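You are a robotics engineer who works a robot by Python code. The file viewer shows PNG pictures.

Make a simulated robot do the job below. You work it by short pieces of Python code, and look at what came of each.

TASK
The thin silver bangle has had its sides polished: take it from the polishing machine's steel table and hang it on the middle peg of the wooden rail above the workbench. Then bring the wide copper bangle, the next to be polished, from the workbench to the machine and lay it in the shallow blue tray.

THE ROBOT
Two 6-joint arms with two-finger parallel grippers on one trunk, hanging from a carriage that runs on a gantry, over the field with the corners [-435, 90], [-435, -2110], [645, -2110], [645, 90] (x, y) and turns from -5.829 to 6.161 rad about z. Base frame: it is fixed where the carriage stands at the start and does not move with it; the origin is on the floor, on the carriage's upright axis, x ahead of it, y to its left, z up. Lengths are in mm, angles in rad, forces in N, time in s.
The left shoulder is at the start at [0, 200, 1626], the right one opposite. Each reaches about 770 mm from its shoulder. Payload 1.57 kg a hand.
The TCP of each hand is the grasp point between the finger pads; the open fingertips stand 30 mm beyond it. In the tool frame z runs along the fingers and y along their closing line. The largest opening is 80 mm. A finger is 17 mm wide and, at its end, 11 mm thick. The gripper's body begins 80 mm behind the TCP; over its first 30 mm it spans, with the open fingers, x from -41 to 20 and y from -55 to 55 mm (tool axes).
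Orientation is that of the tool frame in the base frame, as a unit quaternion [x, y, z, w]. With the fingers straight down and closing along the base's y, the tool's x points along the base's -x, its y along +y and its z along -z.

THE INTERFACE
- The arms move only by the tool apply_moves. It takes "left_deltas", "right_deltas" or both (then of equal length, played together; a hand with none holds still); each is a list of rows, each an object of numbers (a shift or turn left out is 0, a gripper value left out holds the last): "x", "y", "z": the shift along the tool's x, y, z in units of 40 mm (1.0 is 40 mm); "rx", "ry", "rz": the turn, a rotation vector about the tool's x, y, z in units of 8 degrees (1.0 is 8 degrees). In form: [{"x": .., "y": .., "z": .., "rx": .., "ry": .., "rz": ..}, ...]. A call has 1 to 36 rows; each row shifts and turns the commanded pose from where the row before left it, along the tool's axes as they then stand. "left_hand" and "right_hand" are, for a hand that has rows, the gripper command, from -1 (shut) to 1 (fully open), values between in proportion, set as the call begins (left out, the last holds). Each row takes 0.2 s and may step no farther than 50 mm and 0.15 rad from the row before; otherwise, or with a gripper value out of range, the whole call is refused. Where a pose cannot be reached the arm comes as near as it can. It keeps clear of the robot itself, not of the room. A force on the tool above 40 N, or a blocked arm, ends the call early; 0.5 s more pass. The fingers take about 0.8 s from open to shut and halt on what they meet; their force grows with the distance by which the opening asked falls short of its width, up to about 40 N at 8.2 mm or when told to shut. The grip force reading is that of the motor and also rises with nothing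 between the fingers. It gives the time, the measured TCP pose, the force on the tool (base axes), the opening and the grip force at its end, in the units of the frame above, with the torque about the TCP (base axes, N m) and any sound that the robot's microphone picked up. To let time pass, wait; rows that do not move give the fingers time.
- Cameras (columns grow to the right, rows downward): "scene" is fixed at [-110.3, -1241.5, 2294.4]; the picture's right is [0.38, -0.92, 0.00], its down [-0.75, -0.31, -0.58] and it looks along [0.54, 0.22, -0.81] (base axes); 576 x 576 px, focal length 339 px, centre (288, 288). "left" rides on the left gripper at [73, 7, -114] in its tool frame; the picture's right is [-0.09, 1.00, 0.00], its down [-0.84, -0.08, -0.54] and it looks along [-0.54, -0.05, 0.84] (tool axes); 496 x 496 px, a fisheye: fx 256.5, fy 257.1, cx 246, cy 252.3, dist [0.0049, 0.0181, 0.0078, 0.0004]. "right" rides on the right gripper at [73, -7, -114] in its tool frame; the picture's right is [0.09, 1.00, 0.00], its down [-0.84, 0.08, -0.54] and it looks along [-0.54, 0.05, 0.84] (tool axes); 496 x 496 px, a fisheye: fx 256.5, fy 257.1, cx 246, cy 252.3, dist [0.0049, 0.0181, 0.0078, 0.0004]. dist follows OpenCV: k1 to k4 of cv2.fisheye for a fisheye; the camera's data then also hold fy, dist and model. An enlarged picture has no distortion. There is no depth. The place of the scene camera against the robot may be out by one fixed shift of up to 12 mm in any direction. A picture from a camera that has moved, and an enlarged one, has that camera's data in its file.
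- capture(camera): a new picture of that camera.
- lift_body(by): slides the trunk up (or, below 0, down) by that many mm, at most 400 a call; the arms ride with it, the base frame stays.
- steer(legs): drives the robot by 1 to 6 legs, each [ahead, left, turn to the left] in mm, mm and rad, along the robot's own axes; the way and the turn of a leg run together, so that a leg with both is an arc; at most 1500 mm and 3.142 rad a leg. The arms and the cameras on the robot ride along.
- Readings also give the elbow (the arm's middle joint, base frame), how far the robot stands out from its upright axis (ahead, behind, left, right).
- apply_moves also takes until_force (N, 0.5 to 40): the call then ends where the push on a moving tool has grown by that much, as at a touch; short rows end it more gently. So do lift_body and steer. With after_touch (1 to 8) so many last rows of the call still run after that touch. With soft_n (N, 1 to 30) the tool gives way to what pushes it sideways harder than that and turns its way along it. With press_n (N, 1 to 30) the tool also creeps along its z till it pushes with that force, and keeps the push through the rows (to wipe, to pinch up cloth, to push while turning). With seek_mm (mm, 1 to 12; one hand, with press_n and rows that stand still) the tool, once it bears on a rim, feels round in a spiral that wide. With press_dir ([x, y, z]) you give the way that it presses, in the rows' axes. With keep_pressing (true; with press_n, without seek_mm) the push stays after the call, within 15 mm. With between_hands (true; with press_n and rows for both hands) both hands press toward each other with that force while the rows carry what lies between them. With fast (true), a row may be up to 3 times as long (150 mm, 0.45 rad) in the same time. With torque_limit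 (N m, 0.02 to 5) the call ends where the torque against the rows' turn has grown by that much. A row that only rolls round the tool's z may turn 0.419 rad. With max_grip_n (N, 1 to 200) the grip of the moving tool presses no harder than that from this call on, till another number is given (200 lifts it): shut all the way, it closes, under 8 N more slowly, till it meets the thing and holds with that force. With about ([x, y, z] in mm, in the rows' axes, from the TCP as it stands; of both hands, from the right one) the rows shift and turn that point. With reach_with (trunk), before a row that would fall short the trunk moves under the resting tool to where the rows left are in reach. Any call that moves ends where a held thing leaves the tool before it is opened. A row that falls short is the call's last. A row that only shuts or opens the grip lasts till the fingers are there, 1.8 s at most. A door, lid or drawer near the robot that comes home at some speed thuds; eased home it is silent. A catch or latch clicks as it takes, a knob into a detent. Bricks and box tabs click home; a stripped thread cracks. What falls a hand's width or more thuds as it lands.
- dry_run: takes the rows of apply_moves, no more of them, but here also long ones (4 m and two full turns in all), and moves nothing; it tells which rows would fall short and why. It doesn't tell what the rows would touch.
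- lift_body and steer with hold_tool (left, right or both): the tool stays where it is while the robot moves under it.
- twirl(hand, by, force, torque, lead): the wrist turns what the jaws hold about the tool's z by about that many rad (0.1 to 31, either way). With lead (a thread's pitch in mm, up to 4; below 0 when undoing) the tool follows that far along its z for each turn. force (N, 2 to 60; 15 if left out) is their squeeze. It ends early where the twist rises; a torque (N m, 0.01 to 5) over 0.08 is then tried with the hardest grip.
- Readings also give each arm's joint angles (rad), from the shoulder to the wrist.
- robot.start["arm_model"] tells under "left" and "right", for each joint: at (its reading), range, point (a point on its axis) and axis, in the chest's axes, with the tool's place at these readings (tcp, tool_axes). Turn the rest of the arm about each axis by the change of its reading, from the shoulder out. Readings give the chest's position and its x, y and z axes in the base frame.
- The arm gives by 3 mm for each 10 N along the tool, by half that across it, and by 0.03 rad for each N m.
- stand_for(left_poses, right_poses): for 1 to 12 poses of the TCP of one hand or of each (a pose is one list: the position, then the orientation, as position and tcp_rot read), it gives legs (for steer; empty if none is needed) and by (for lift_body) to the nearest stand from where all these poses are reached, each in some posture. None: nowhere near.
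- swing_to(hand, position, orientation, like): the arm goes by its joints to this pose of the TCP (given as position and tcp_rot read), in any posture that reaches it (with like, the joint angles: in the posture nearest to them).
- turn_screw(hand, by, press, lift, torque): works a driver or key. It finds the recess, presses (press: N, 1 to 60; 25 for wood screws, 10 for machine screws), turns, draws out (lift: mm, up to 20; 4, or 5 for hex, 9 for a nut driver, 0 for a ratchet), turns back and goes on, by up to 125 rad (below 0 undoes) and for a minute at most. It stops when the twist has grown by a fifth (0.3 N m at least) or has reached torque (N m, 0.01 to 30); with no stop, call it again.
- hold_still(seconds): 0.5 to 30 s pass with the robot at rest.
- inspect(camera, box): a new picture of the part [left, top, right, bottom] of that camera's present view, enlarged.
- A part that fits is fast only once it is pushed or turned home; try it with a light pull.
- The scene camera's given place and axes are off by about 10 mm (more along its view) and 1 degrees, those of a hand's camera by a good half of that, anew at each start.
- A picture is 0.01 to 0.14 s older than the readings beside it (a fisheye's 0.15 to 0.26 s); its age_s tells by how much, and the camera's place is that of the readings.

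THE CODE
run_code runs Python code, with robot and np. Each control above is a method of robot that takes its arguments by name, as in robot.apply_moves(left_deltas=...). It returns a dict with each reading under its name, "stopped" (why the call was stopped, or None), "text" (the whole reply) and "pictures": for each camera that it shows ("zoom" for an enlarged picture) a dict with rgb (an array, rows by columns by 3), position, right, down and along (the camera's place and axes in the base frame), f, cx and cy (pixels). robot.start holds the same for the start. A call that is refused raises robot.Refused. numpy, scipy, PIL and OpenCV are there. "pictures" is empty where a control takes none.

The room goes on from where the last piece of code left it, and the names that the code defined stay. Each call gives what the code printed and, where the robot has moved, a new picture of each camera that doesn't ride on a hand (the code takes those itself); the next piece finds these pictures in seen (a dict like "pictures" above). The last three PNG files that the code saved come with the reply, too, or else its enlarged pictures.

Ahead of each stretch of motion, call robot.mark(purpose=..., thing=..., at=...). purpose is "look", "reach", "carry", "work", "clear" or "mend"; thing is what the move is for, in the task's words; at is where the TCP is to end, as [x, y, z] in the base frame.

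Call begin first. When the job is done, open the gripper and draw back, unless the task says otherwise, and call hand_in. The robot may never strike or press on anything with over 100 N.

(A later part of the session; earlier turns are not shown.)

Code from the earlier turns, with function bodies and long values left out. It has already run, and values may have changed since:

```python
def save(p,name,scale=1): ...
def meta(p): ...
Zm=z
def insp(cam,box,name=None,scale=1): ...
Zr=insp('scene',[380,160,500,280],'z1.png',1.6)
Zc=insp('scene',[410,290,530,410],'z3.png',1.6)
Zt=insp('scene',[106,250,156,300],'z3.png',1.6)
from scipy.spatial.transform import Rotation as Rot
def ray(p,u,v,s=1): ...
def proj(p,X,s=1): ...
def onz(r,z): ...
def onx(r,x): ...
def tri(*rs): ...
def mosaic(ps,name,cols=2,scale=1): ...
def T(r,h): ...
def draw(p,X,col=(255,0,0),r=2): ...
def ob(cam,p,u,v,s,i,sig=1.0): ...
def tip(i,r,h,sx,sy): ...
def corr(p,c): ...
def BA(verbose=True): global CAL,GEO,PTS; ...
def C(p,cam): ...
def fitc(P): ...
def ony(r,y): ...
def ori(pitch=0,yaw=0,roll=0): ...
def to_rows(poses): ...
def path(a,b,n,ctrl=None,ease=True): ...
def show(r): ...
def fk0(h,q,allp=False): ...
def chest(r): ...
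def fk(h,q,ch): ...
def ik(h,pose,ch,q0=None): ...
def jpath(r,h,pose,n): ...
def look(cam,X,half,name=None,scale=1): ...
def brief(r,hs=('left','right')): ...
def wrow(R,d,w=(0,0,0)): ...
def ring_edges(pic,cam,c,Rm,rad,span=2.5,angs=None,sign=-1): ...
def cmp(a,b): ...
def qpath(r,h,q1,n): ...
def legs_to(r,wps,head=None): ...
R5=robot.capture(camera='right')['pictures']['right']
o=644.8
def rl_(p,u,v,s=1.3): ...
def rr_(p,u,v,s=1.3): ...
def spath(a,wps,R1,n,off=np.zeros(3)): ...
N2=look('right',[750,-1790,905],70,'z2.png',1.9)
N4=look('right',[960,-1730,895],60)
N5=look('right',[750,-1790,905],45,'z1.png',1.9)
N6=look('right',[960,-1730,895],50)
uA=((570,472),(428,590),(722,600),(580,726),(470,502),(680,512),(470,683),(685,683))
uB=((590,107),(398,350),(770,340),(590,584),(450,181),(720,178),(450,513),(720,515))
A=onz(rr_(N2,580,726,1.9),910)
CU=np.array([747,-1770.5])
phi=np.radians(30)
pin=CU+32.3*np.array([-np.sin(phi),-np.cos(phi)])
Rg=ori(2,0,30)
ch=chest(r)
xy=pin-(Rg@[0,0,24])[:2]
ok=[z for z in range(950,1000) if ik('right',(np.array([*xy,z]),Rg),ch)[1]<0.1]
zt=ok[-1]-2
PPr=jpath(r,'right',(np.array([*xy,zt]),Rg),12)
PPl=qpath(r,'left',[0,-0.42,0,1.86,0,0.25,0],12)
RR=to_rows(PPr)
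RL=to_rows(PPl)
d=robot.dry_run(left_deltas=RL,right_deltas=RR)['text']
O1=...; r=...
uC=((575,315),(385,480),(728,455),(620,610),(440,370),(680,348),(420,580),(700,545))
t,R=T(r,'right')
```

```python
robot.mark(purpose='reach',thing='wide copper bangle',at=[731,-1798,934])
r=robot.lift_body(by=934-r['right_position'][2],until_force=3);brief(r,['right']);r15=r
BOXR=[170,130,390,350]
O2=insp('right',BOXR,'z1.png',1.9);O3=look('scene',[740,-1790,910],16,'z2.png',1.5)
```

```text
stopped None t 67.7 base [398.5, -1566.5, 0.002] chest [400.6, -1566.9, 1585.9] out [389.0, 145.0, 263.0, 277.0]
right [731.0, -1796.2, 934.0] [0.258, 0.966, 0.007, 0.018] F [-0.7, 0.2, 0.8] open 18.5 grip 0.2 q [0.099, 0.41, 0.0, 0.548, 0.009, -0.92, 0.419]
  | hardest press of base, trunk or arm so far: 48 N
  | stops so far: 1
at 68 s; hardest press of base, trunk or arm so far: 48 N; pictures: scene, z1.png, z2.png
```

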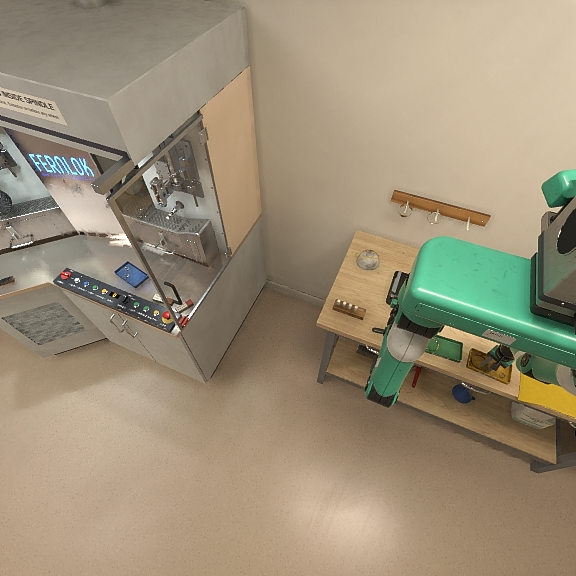

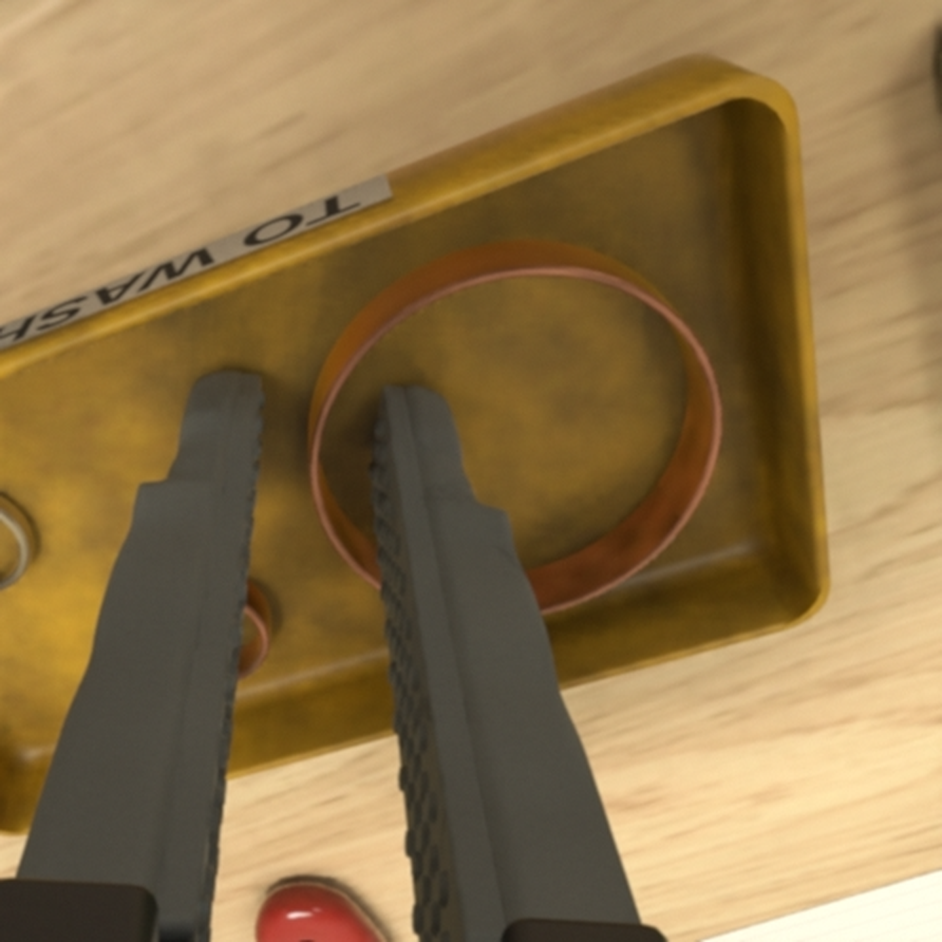

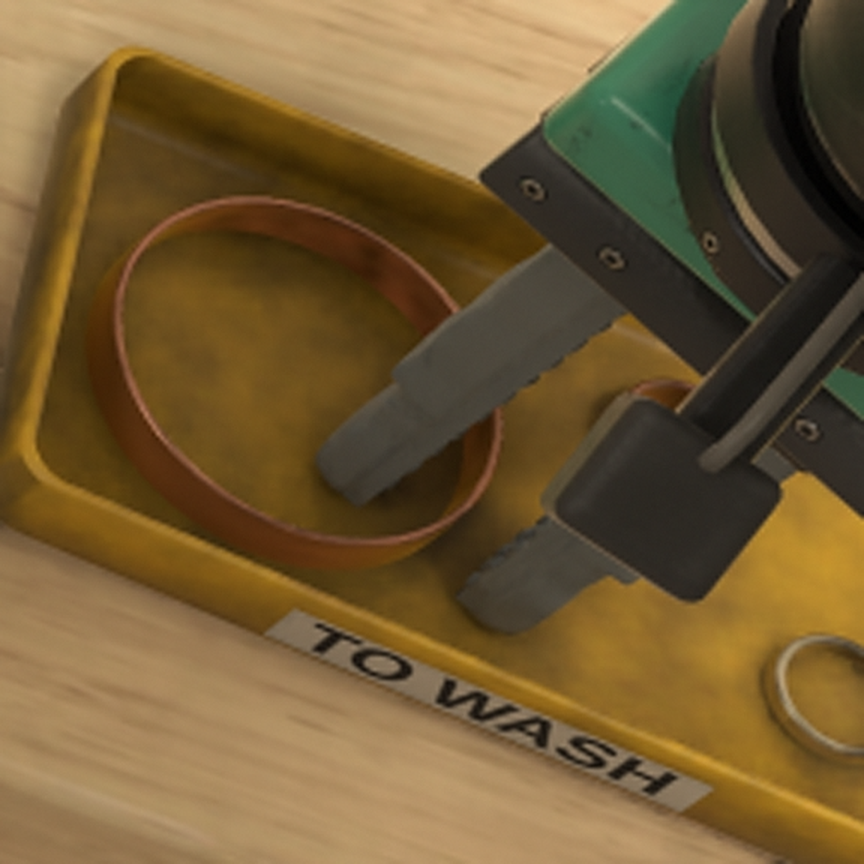

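```python
uD=((545,271),(314,465),(718,420),(560,607),(380,332),(670,312),(345,550),(680,523))
for z in(911,914,917): print(z,fitc(np.array([onz(rr_(O2,*uv,1.9),z) for uv in uD]))[0])
r=robot.apply_moves(right_deltas=[{}],right_hand=-1,max_grip_n=30);brief(r,['right']);r16=r
P0=insp('right',BOXR)
if r['right_finger_force']>15:
    robot.mark(purpose='carry',thing='wide copper bangle',at=[548,-88,847])
    r=robot.lift_body(by=46);brief(r,['right'])
P1=insp('right',BOXR);mosaic([P0,P1,cmp(P0,P1)],'z1.png',3,1.1);O4=look('scene',[740,-1790,935],20,'z2.png',1.3)
```

```text
911 [  750.871 -1769.432    33.636]
914 [  748.891 -1769.423    32.879]
917 [  746.91  -1769.414    32.123]
stopped None t 68.7 base [398.5, -1566.5, 0.002] chest [400.7, -1567.0, 1586.0] out [389.0, 145.0, 263.0, 277.0]
right [731.2, -1798.7, 934.2] [0.258, 0.966, 0.006, 0.017] F [1.2, 0.6, 3.4] open 1.8 grip 31.7 q [0.099, 0.417, 0.0, 0.534, 0.005, -0.915, 0.419]
  | hardest press of base, trunk or arm so far: 48 N
  | stops so far: 1
stopped None t 69.8 base [398.5, -1566.5, 0.002] chest [400.2, -1567.3, 1630.8] out [389.0, 145.0, 263.0, 277.0]
right [731.3, -1797.6, 979.4] [0.258, 0.966, 0.006, 0.017] F [-0.7, -0.7, -0.7] open 1.7 grip 31.5 q [0.099, 0.412, 0.0, 0.541, 0.007, -0.916, 0.421]
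  | hardest press of base, trunk or arm so far: 48 N
  | stops so far: 1
at 70 s; hardest press of base, trunk or arm so far: 48 N; pictures: scene, z1.png, z2.png
```

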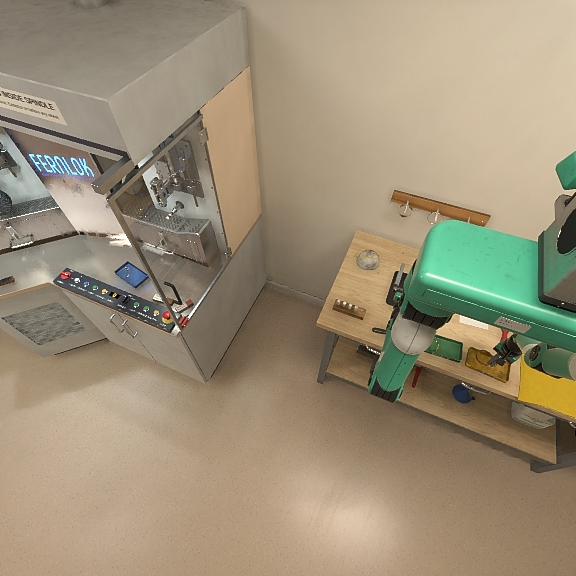

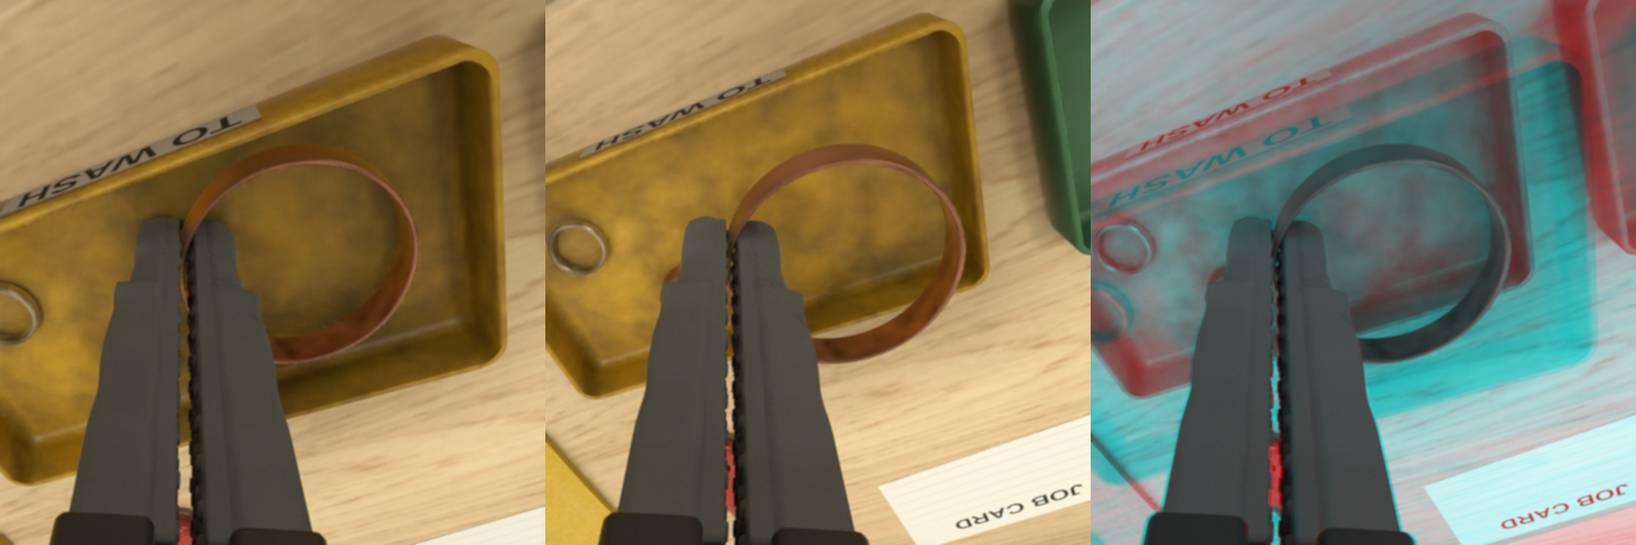

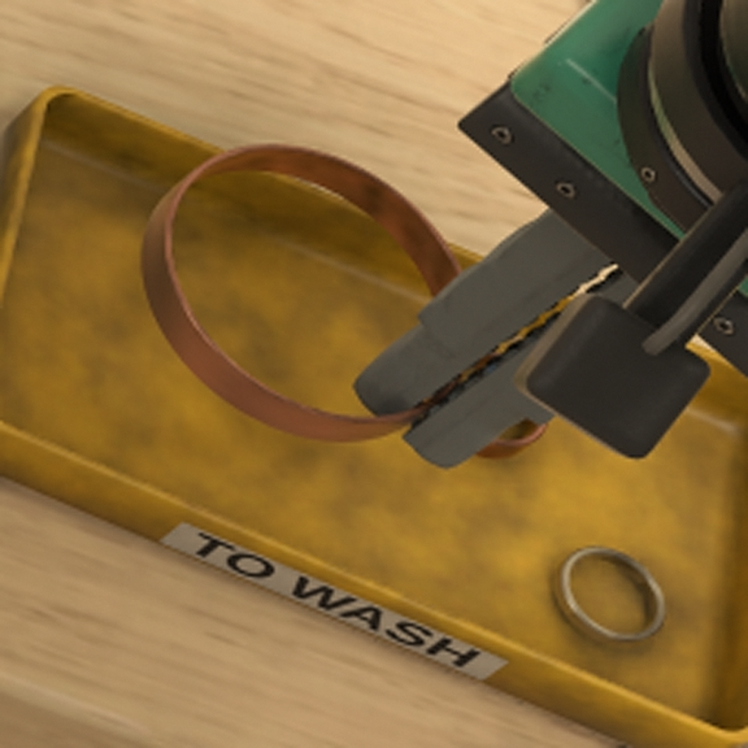

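```python
r=robot.steer(legs=legs_to(r,[(-125,-830),(-125,-90)]));brief(r)
P2=insp('right',BOXR);mosaic([P2,cmp(P1,P2)],'z1.png',2,1.2)
```

```text
stopped None t 78.2 base [-110.8, -101.0, 0.0] chest [-107.6, -100.8, 1633.2] out [390.0, 145.0, 263.0, 277.0]
left [249.6, 99.0, 1304.5] [-0.001, 0.664, -0.001, 0.747] F [-0.1, 0.6, -1.2] open 79.8 grip 0.1 q [0.0, -0.422, 0.0, 1.861, -0.01, 0.25, 0.014]
right [223.5, -331.1, 978.7] [0.256, 0.967, 0.005, 0.017] F [0.5, -0.3, 0.0] open 1.7 grip 31.5 q [0.099, 0.412, 0.0, 0.543, 0.007, -0.918, 0.421]
  | hardest press of base, trunk or arm so far: 48 N
  | stops so far: 1
at 78 s; hardest press of base, trunk or arm so far: 48 N; pictures: scene, z1.png
```

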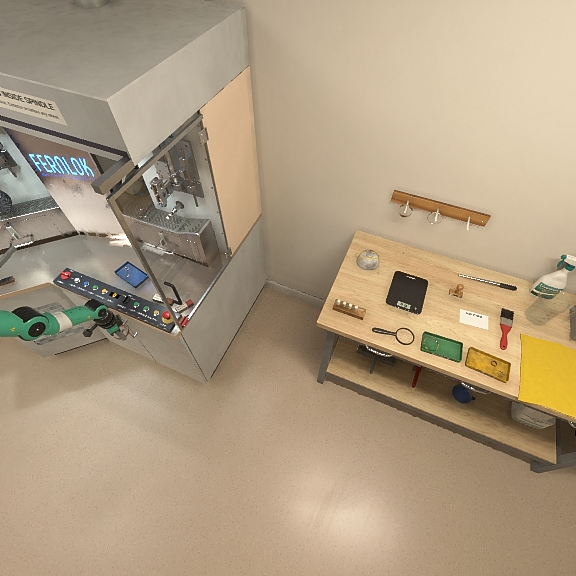

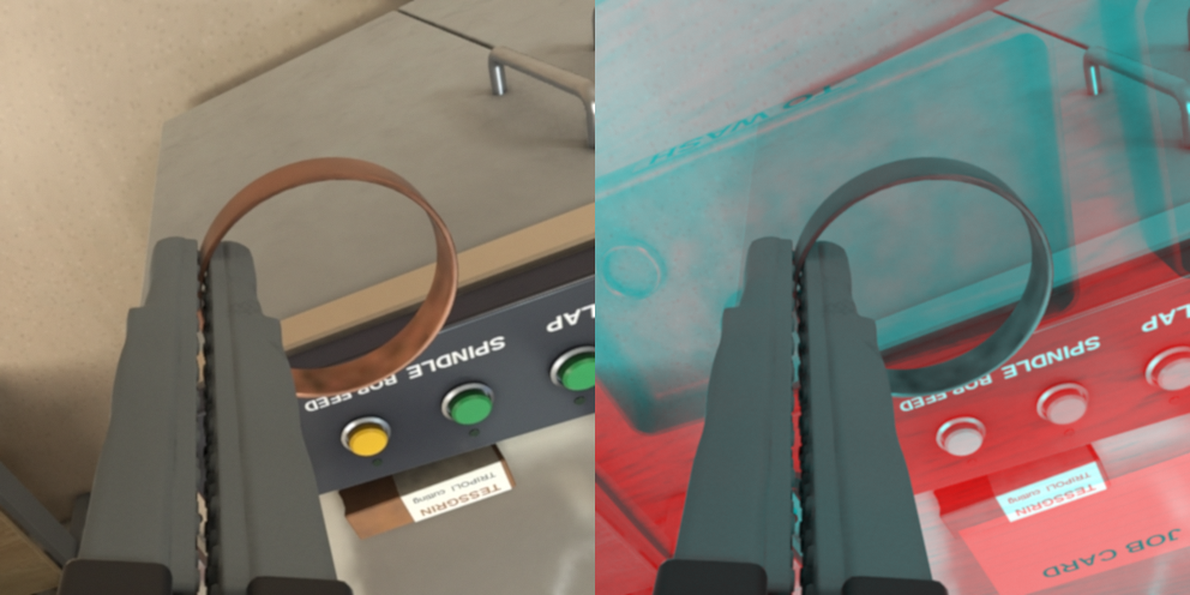

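```python
X=onz(rr_(P2,583,399,1.2),837.6);print(X,PTS['lampLap'])
if np.linalg.norm(X-PTS['lampLap'])<15:
    r=robot.steer(legs=[[310,165,0]]);brief(r);r17=r
    Q1=look('right',[576,-40,825],75,'z1.png',1.9)
```

```text
[ 453.629 -187.187  837.6  ] [ 453.149 -188.837  837.499]
stopped None t 80.5 base [198.0, 65.8, 0.012] chest [197.9, 65.1, 1632.8] out [389.0, 145.0, 263.0, 277.0]
left [555.4, 268.5, 1303.4] [-0.004, 0.664, 0.003, 0.748] F [-0.5, -0.5, 0.8] open 79.8 grip 0.1 q [0.0, -0.422, 0.0, 1.861, -0.01, 0.251, 0.012]
right [532.8, -161.6, 979.1] [0.253, 0.967, 0.005, 0.018] F [-0.2, -0.1, -0.1] open 1.7 grip 31.5 q [0.099, 0.412, 0.0, 0.545, 0.007, -0.918, 0.421]
  | hardest press of base, trunk or arm so far: 48 N
  | stops so far: 1
at 81 s; hardest press of base, trunk or arm so far: 48 N; pictures: scene, z1.png
```

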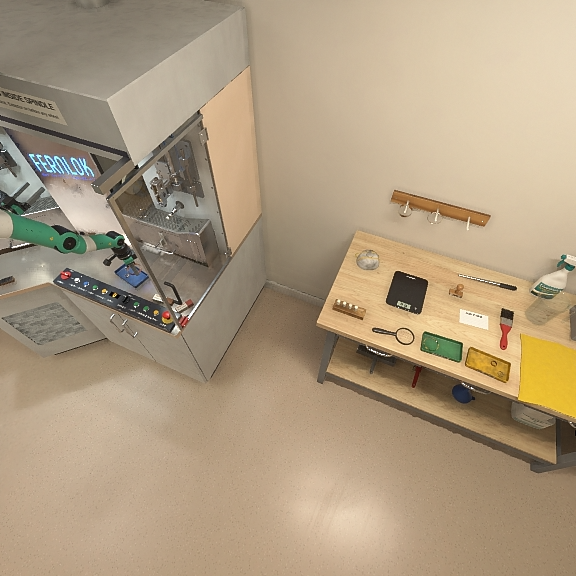

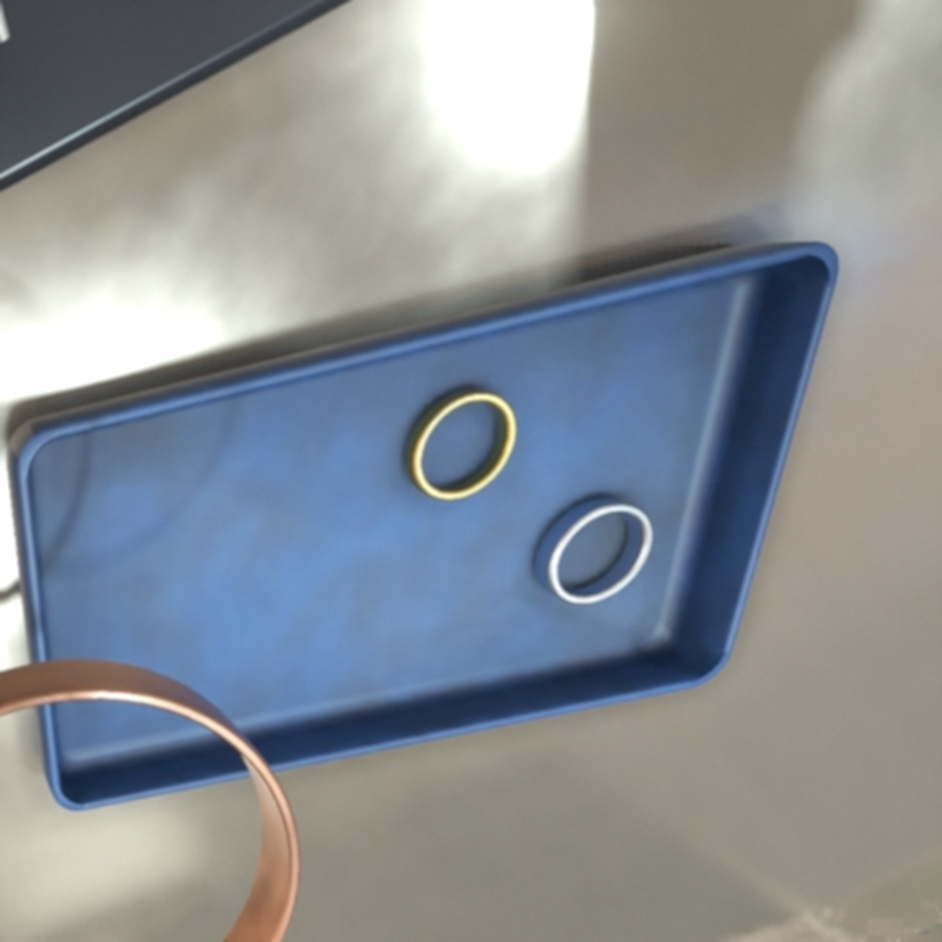

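```python
edges=[((100,422),(760,262)),((825,300),(735,640)),((680,686),(110,798)),((50,770),(23,490))]
E=[[onz(rr_(Q1,*uv,1.9),833.5)[:2] for uv in e] for e in edges]
gr=onz(rr_(Q1,464,445,1.9),821)[:2];sr=onz(rr_(Q1,601,553,1.9),823)[:2];print(np.round(E,1),gr,sr)
cen=np.mean(E,axis=(0,1))
def wall(P):
    o=[]
    for a,b in E:
        n=np.array([-(b-a)[1],(b-a)[0]]);n/=np.linalg.norm(n);n*=np.sign((cen-a)@n);o.append((P-a)@n-1.5)
    return min(o)
t16,R16=T(r16,'right')
c=fitc(np.array([onz(rr_(P0,*uv,1.1),915) for uv in((315,161),(416,245),(320,352),(220,196),(385,183),(392,305))]))[0]
CC=R16.T@(np.array([c[0],c[1],909])-t16);print('centre in tool',CC,c)
for ph in(30,40,50,55):
    d=-np.array([np.sin(np.radians(ph)),np.cos(np.radians(ph))]);n=np.array([-d[1],d[0]]);best=(-9,)
    for x in np.arange(560,590,1.):
        for y in np.arange(-80,-45,1.):
            c=np.array([x,y]);m=min(wall(c)-33.3,np.linalg.norm(c-gr)-45,wall(c+48*d+8.5*n),wall(c+48*d-8.5*n))
            if m>best[0]: best=(m,x,y)
    print(ph,best)
```

```text
[[[ 515.6  -89.5]
  [ 544.2   43.5]]

 [[ 557.4   56.5]
  [ 629.3   42.2]]

 [[ 636.5   29.7]
  [ 604.8 -112.5]]

 [[ 590.1 -124.8]
  [ 521.6 -109.5]]] [558.83  -10.176] [597.873  17.839]
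centre in tool [ 1.042 32.914 25.856] [  747.626 -1769.578    31.939]
30 (np.float64(7.516023158935308), np.float64(572.0), np.float64(-62.0))
40 (np.float64(8.234245255200257), np.float64(571.0), np.float64(-62.0))
50 (np.float64(9.710017295069683), np.float64(570.0), np.float64(-64.0))
55 (np.float64(8.516572914402282), np.float64(571.0), np.float64(-65.0))
at 81 s; hardest press of base, trunk or arm so far: 48 N; pictures: none, as the robot has not moved
```

```python
Rp=Rot.from_euler('z',-13,degrees=True).as_matrix()@R16;xy=np.array([571,-62.5])-(Rp@CC)[:2];ch=chest(r)
ok=[z for z in range(960,1020) if ik('right',(np.array([*xy,z]),Rp),ch)[1]<0.1];print(xy,ok)
RR=to_rows(jpath(r,'right',(np.array([*xy,ok[-1]-1.5]),Rp),5));d=robot.dry_run(right_deltas=RR)['text'];print(d)
if 'every row' in d:
    robot.mark(purpose='carry',thing='wide copper bangle',at=[float(xy[0]),float(xy[1]),847])
    r=robot.apply_moves(right_deltas=RR);brief(r,['right'])
    if not r['stopped']:
        r=robot.lift_body(by=873-r['right_position'][2]);brief(r);r18=r
        Q2=insp('right',[160,110,420,370],'z1.png',1.9)
        t,R=T(r,'right');print(t+R@CC)
```

```text
[548.444 -87.181] [989, 990, 991, 992, 993, 994, 995]
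every row is in reach
stopped None t 82.0 base [198.4, 66.0, 0.012] chest [198.3, 65.3, 1632.8] out [390.0, 145.0, 263.0, 270.0]
right [548.8, -88.5, 993.7] [0.365, 0.931, 0.003, 0.016] F [0.4, 0.6, -0.2] open 1.7 grip 31.3 q [-0.129, 0.468, 0.0, 0.515, -0.014, -0.951, 0.897]
  | hardest press of base, trunk or arm so far: 48 N
  | stops so far: 1
stopped None t 84.1 base [198.4, 66.0, 0.012] chest [198.6, 66.7, 1510.9] out [390.0, 145.0, 263.0, 270.0]
left [554.9, 267.6, 1183.3] [-0.004, 0.665, 0.003, 0.747] F [0.4, -0.4, 0.3] open 79.8 grip 0.1 q [0.0, -0.422, 0.0, 1.862, -0.016, 0.248, 0.017]
right [549.3, -87.7, 873.4] [0.365, 0.931, 0.003, 0.017] F [0.2, -0.3, 0.3] open 1.7 grip 31.8 q [-0.129, 0.463, 0.0, 0.527, -0.014, -0.958, 0.897]
  | hardest press of base, trunk or arm so far: 48 N
  | stops so far: 1
[571.771 -63.023 848.121]
at 84 s; hardest press of base, trunk or arm so far: 48 N; pictures: scene, z1.png
```

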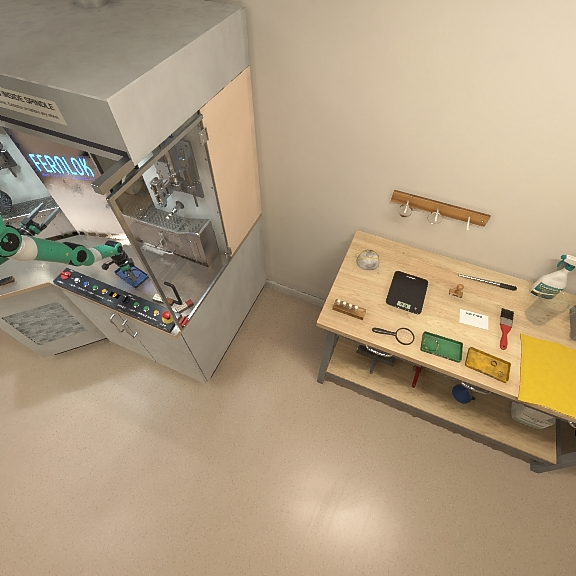

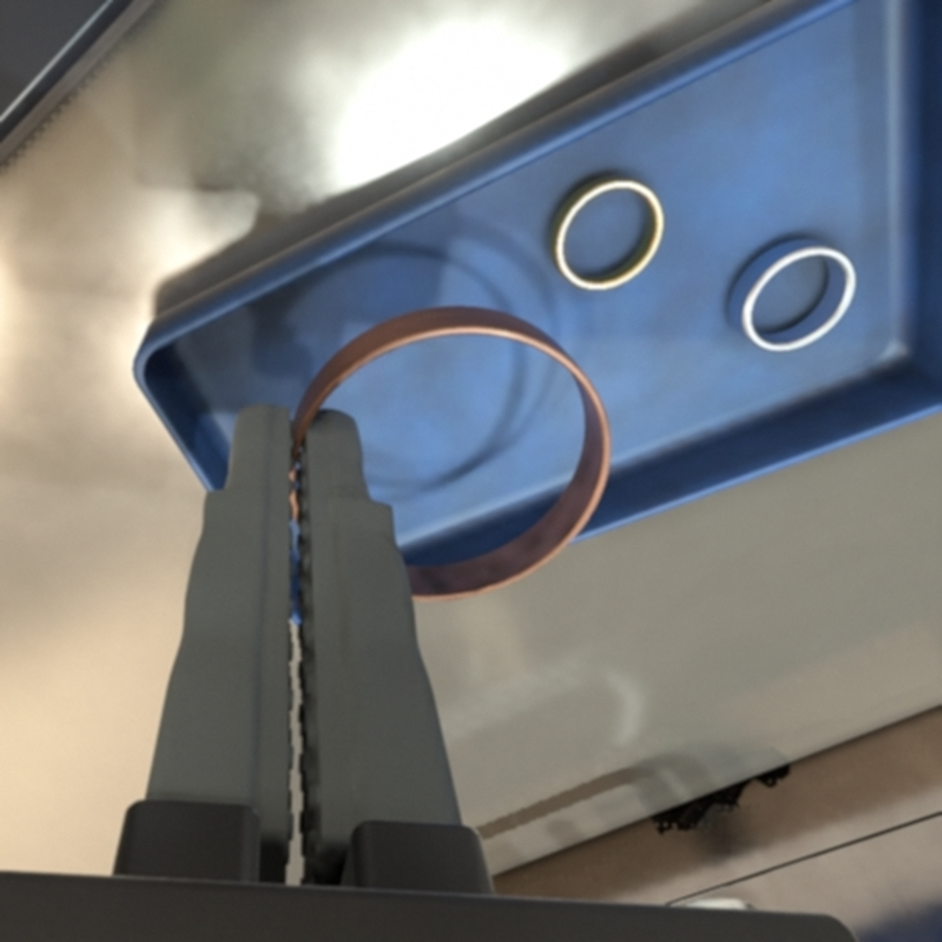

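```python
E=[[onz(rr_(Q2,*uv,1.9),833.5)[:2] for uv in e] for e in(((200,315),(800,20)),((600,531),(930,410)),((145,385),(205,480)))]
gr=onz(rr_(Q2,610,235,1.9),821)[:2];c=(t+R@CC)[:2]
m=[wall(c)-33.3,np.linalg.norm(c-gr)-45]+[wall((t+R@[sx,-16.5,28])[:2]) for sx in(8.5,-8.5)];print(np.round(m,1),gr)
if min(m)>3:
    r=robot.lift_body(by=845-r['right_position'][2],until_force=2.5);brief(r,['right'])
    Q3=insp('right',[160,110,420,370],'z1.png',1.9);Q4=look('scene',[570,-60,825],20,'z2.png',1.4)
```

```text
[11.7 10.8 13.5  4.9] [561.509  -8.18 ]
stopped the force on the tool changed by as much as was asked; the commanded pose is now the measured one t 86.7 base [198.4, 66.0, 0.012] chest [199.2, 65.1, 1483.8] out [390.0, 145.0, 263.0, 270.0]
right [548.3, -87.3, 846.1] [0.365, 0.931, 0.003, 0.017] F [0.3, 0.4, -0.1] open 1.7 grip 31.3 q [-0.129, 0.463, 0.0, 0.529, -0.014, -0.96, 0.897]
  | hardest press of base, trunk or arm so far: 48 N
  | stops so far: 1
  | stopped: the force on the tool changed by as much as was asked; the commanded pose is now the measured one
at 87 s; hardest press of base, trunk or arm so far: 48 N; pictures: scene, z1.png, z2.png
```

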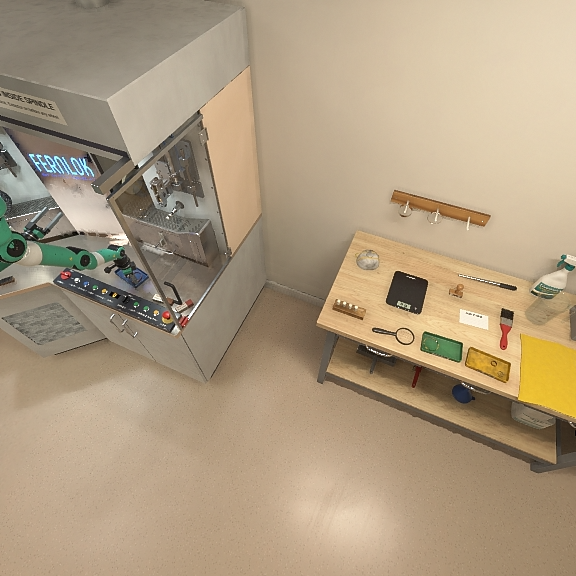

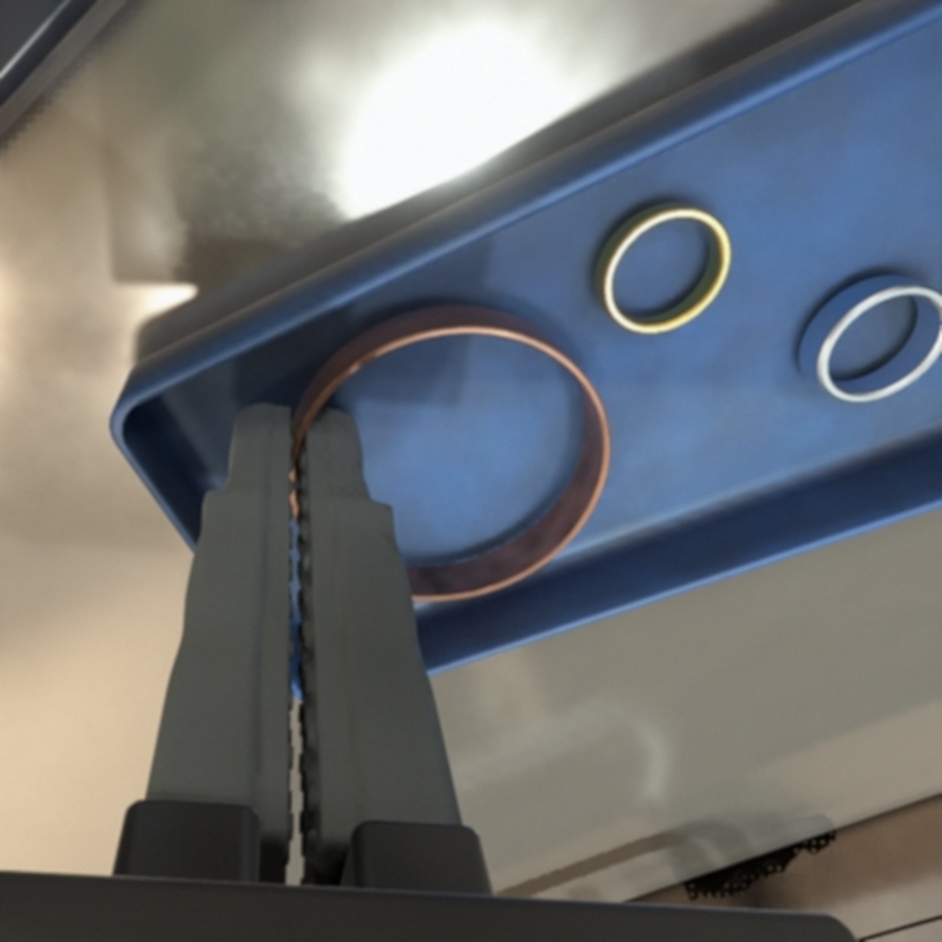

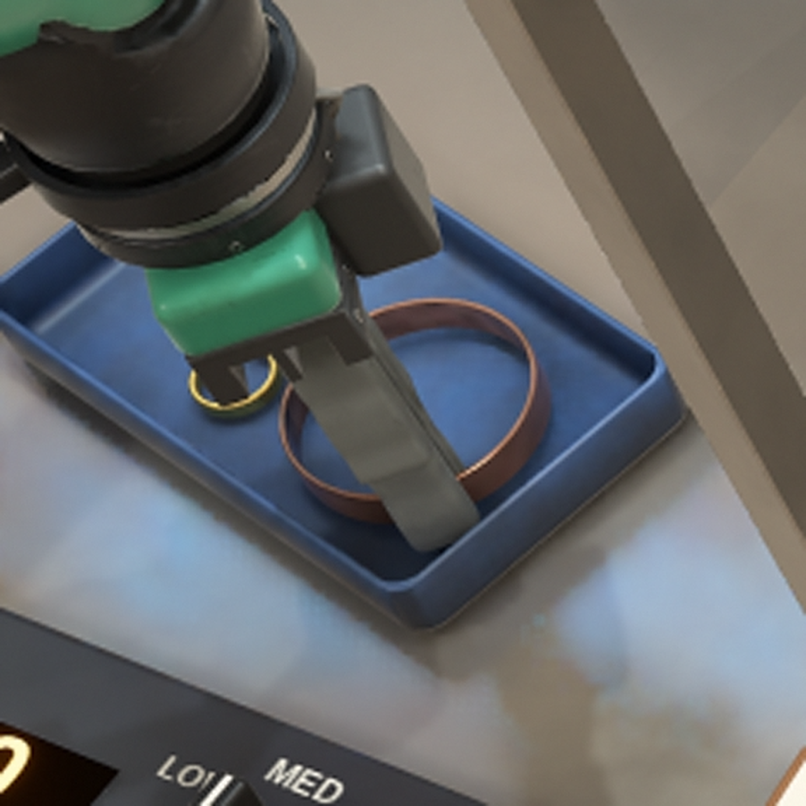

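```python
robot.mark(purpose='clear',thing='wide copper bangle',at=[548,-87,906])
r=robot.apply_moves(right_deltas=[{}],right_hand=-0.75);brief(r,['right'])
if r['right_opening']>7:
    r=robot.lift_body(by=60);brief(r,['right'])
Q5=insp('right',[160,90,420,350],'z1.png',1.6)
PPr=qpath(r,'right',[0,-0.25,0,1.6,0,-0.85,0],9);print([(p_+R_@[0,0,30]).round().tolist() for p_,R_ in PPr])
RR=to_rows(PPr);print(robot.dry_run(right_deltas=RR)['text'],max(np.linalg.norm([w['rx'],w['ry'],w['rz']]) for w in RR)*np.radians(8))
```

```text
stopped None t 87.4 base [198.4, 66.0, 0.012] chest [199.2, 65.1, 1483.9] out [390.0, 145.0, 263.0, 270.0]
right [548.2, -87.4, 846.1] [0.365, 0.931, 0.003, 0.016] F [-0.5, -0.1, -0.3] open 9.6 grip 0.0 q [-0.129, 0.464, 0.0, 0.527, -0.014, -0.96, 0.897]
  | hardest press of base, trunk or arm so far: 48 N
  | stops so far: 1
stopped None t 88.6 base [198.4, 66.0, 0.012] chest [198.4, 65.6, 1544.8] out [390.0, 144.0, 263.0, 270.0]
right [549.1, -88.0, 906.3] [0.365, 0.931, 0.003, 0.016] F [0.4, -0.3, -0.2] open 9.6 grip 0.1 q [-0.129, 0.466, 0.0, 0.52, -0.014, -0.955, 0.897]
  | hardest press of base, trunk or arm so far: 48 N
  | stops so far: 1
[[550.0, -88.0, 876.0], [550.0, -91.0, 873.0], [548.0, -95.0, 871.0], [545.0, -101.0, 871.0], [540.0, -107.0, 875.0], [532.0, -113.0, 883.0], [524.0, -119.0, 895.0], [516.0, -124.0, 910.0], [508.0, -128.0, 924.0], [502.0, -130.0, 935.0]]
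every row is in reach 0.1272957322103757
at 89 s; hardest press of base, trunk or arm so far: 48 N; pictures: scene, z1.png
```

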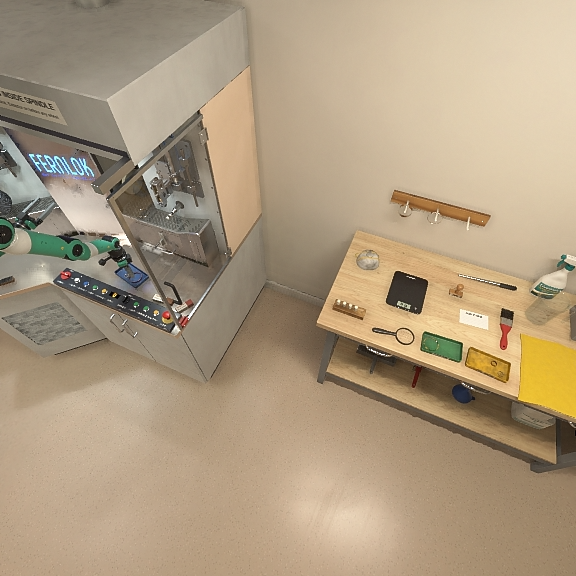

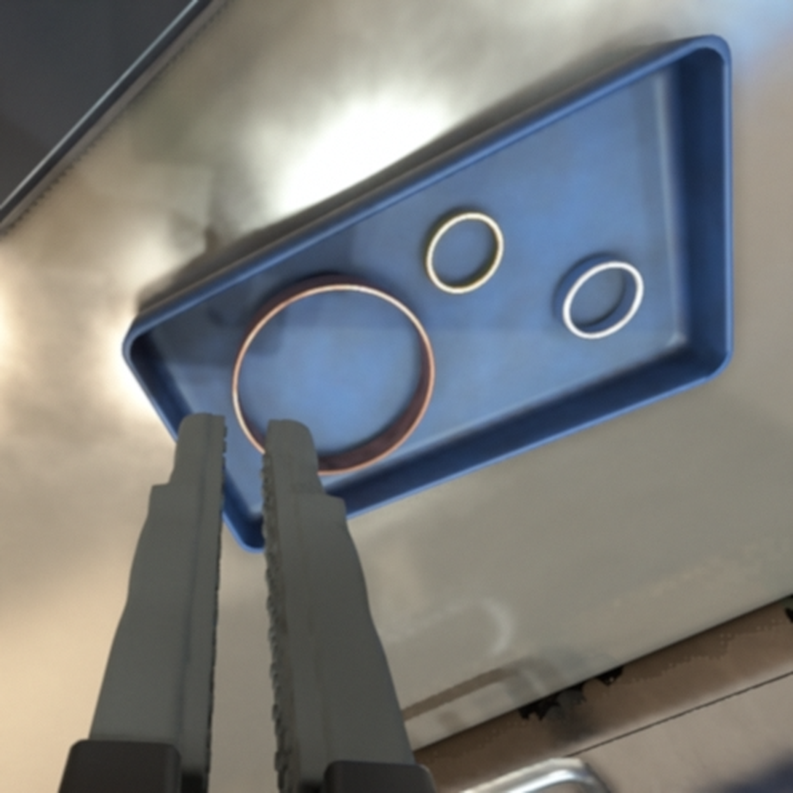

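```python
robot.mark(purpose='clear',thing='wide copper bangle',at=[240,-133,960])
r=robot.apply_moves(right_deltas=RR,right_hand=1);brief(r,['right'])
if not r['stopped'] and r['right_position'][2]>945:
    r=robot.steer(legs=[[-250,0,0]]);brief(r)
a=insp('scene',[380,160,500,280]);b=insp('scene',[410,290,530,410]);c=insp('scene',[40,200,200,360]);d=insp('scene',[106,250,156,300])
mosaic([a,b,c,d],'z1.png',2,1.15)
mosaic([cmp(Zr,a),cmp(Zc,b),cmp(Zm,c),cmp(Zt,d)],'z2.png',2,1.0)
```

```text
stopped None t 90.9 base [198.4, 66.0, 0.012] chest [198.3, 65.6, 1544.6] out [390.0, 145.0, 263.0, 263.0]
right [489.2, -128.9, 961.8] [-0.005, 0.969, 0.002, 0.248] F [0.9, 0.0, -0.3] open 80.2 grip 0.1 q [-0.007, -0.251, 0.0, 1.606, -0.005, -0.853, 0.01]
  | hardest press of base, trunk or arm so far: 48 N
  | stops so far: 1
stopped None t 92.9 base [-44.7, 60.2, 0.011] chest [-43.8, 61.6, 1544.1] out [390.0, 145.0, 263.0, 263.0]
left [312.1, 264.8, 1216.6] [-0.003, 0.664, 0.002, 0.748] F [0.5, 0.2, 0.4] open 79.8 grip 0.0 q [0.0, -0.421, 0.0, 1.859, -0.016, 0.251, 0.019]
right [243.6, -133.6, 961.9] [-0.003, 0.969, 0.001, 0.247] F [-0.1, 0.3, 0.0] open 80.2 grip 0.1 q [-0.005, -0.253, 0.0, 1.607, -0.005, -0.855, 0.01]
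  | hardest press of base, trunk or arm so far: 48 N
  | stops so far: 1
at 93 s; hardest press of base, trunk or arm so far: 48 N; pictures: scene, z1.png, z2.png
```

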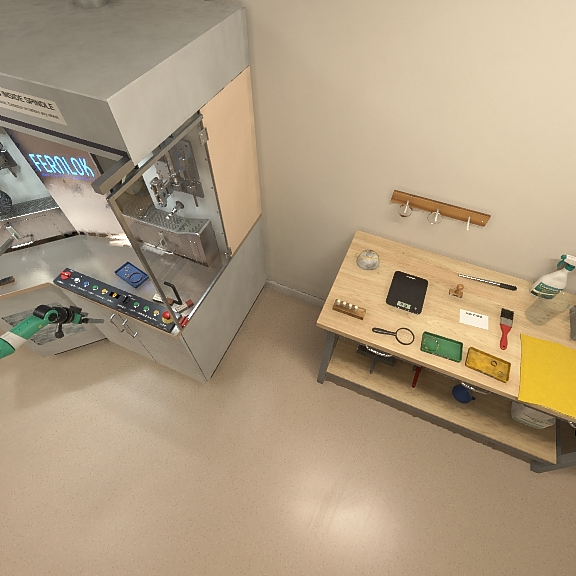

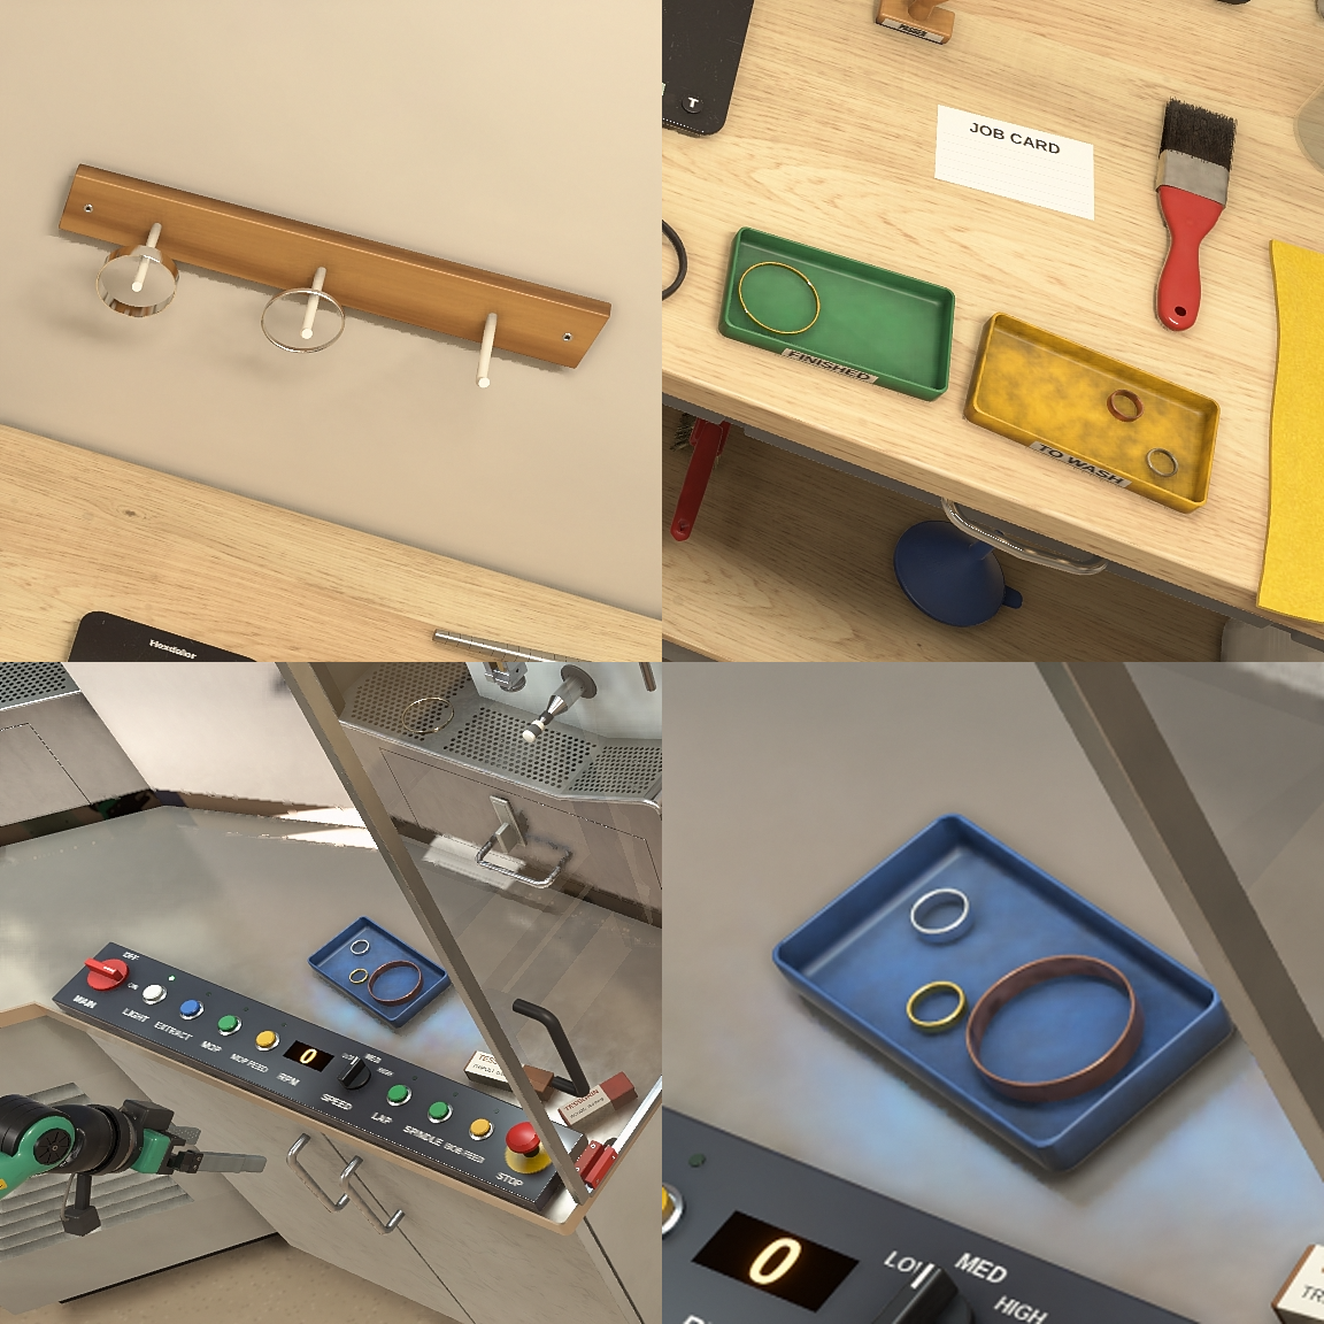

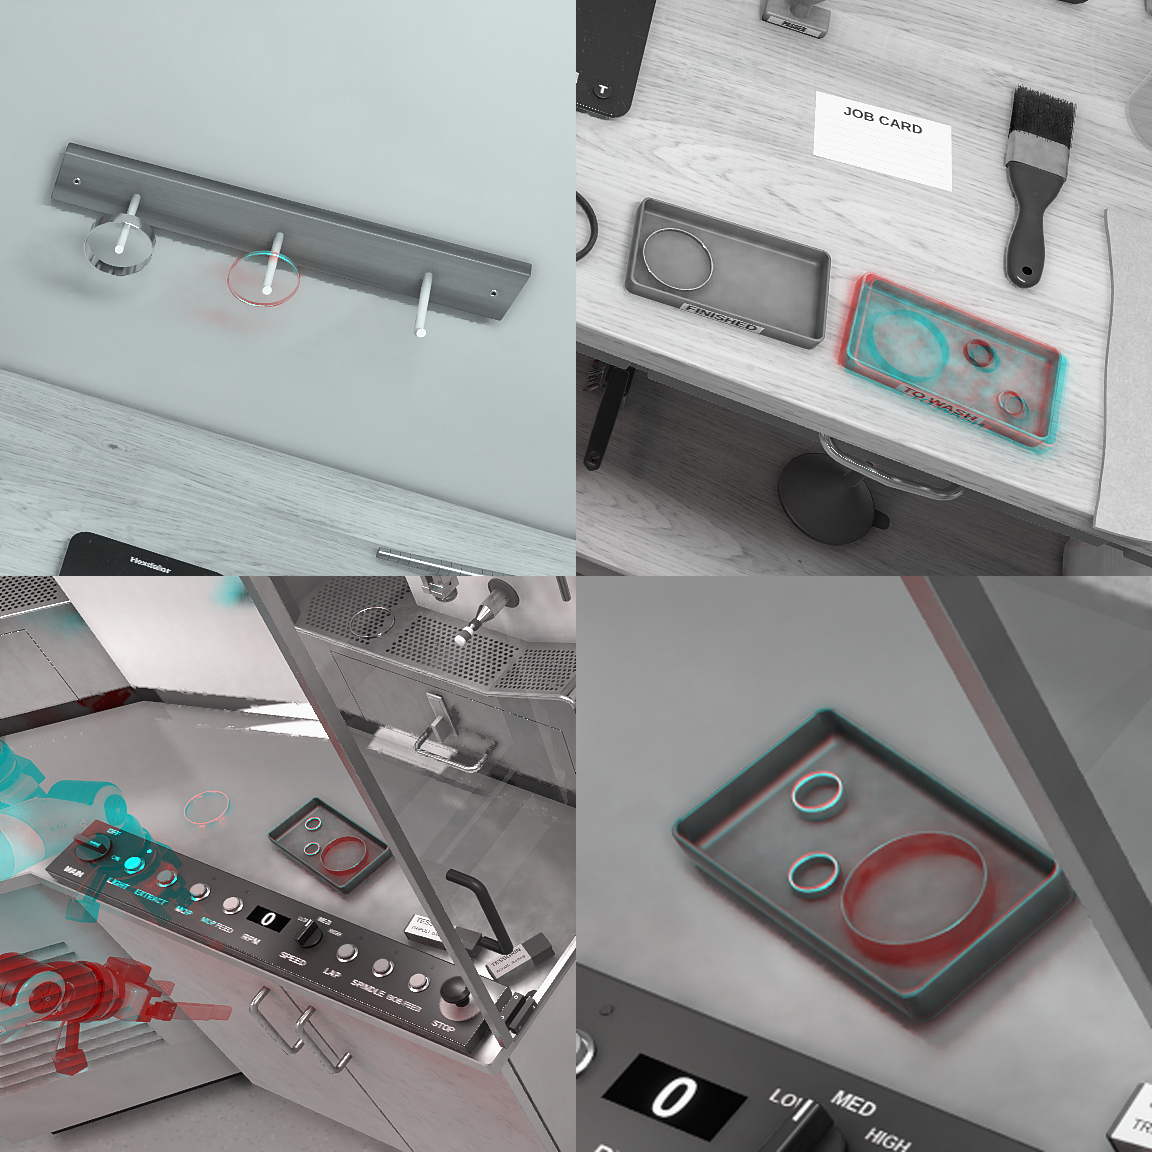

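Request:
hand_in()

```text
Handed in.
```

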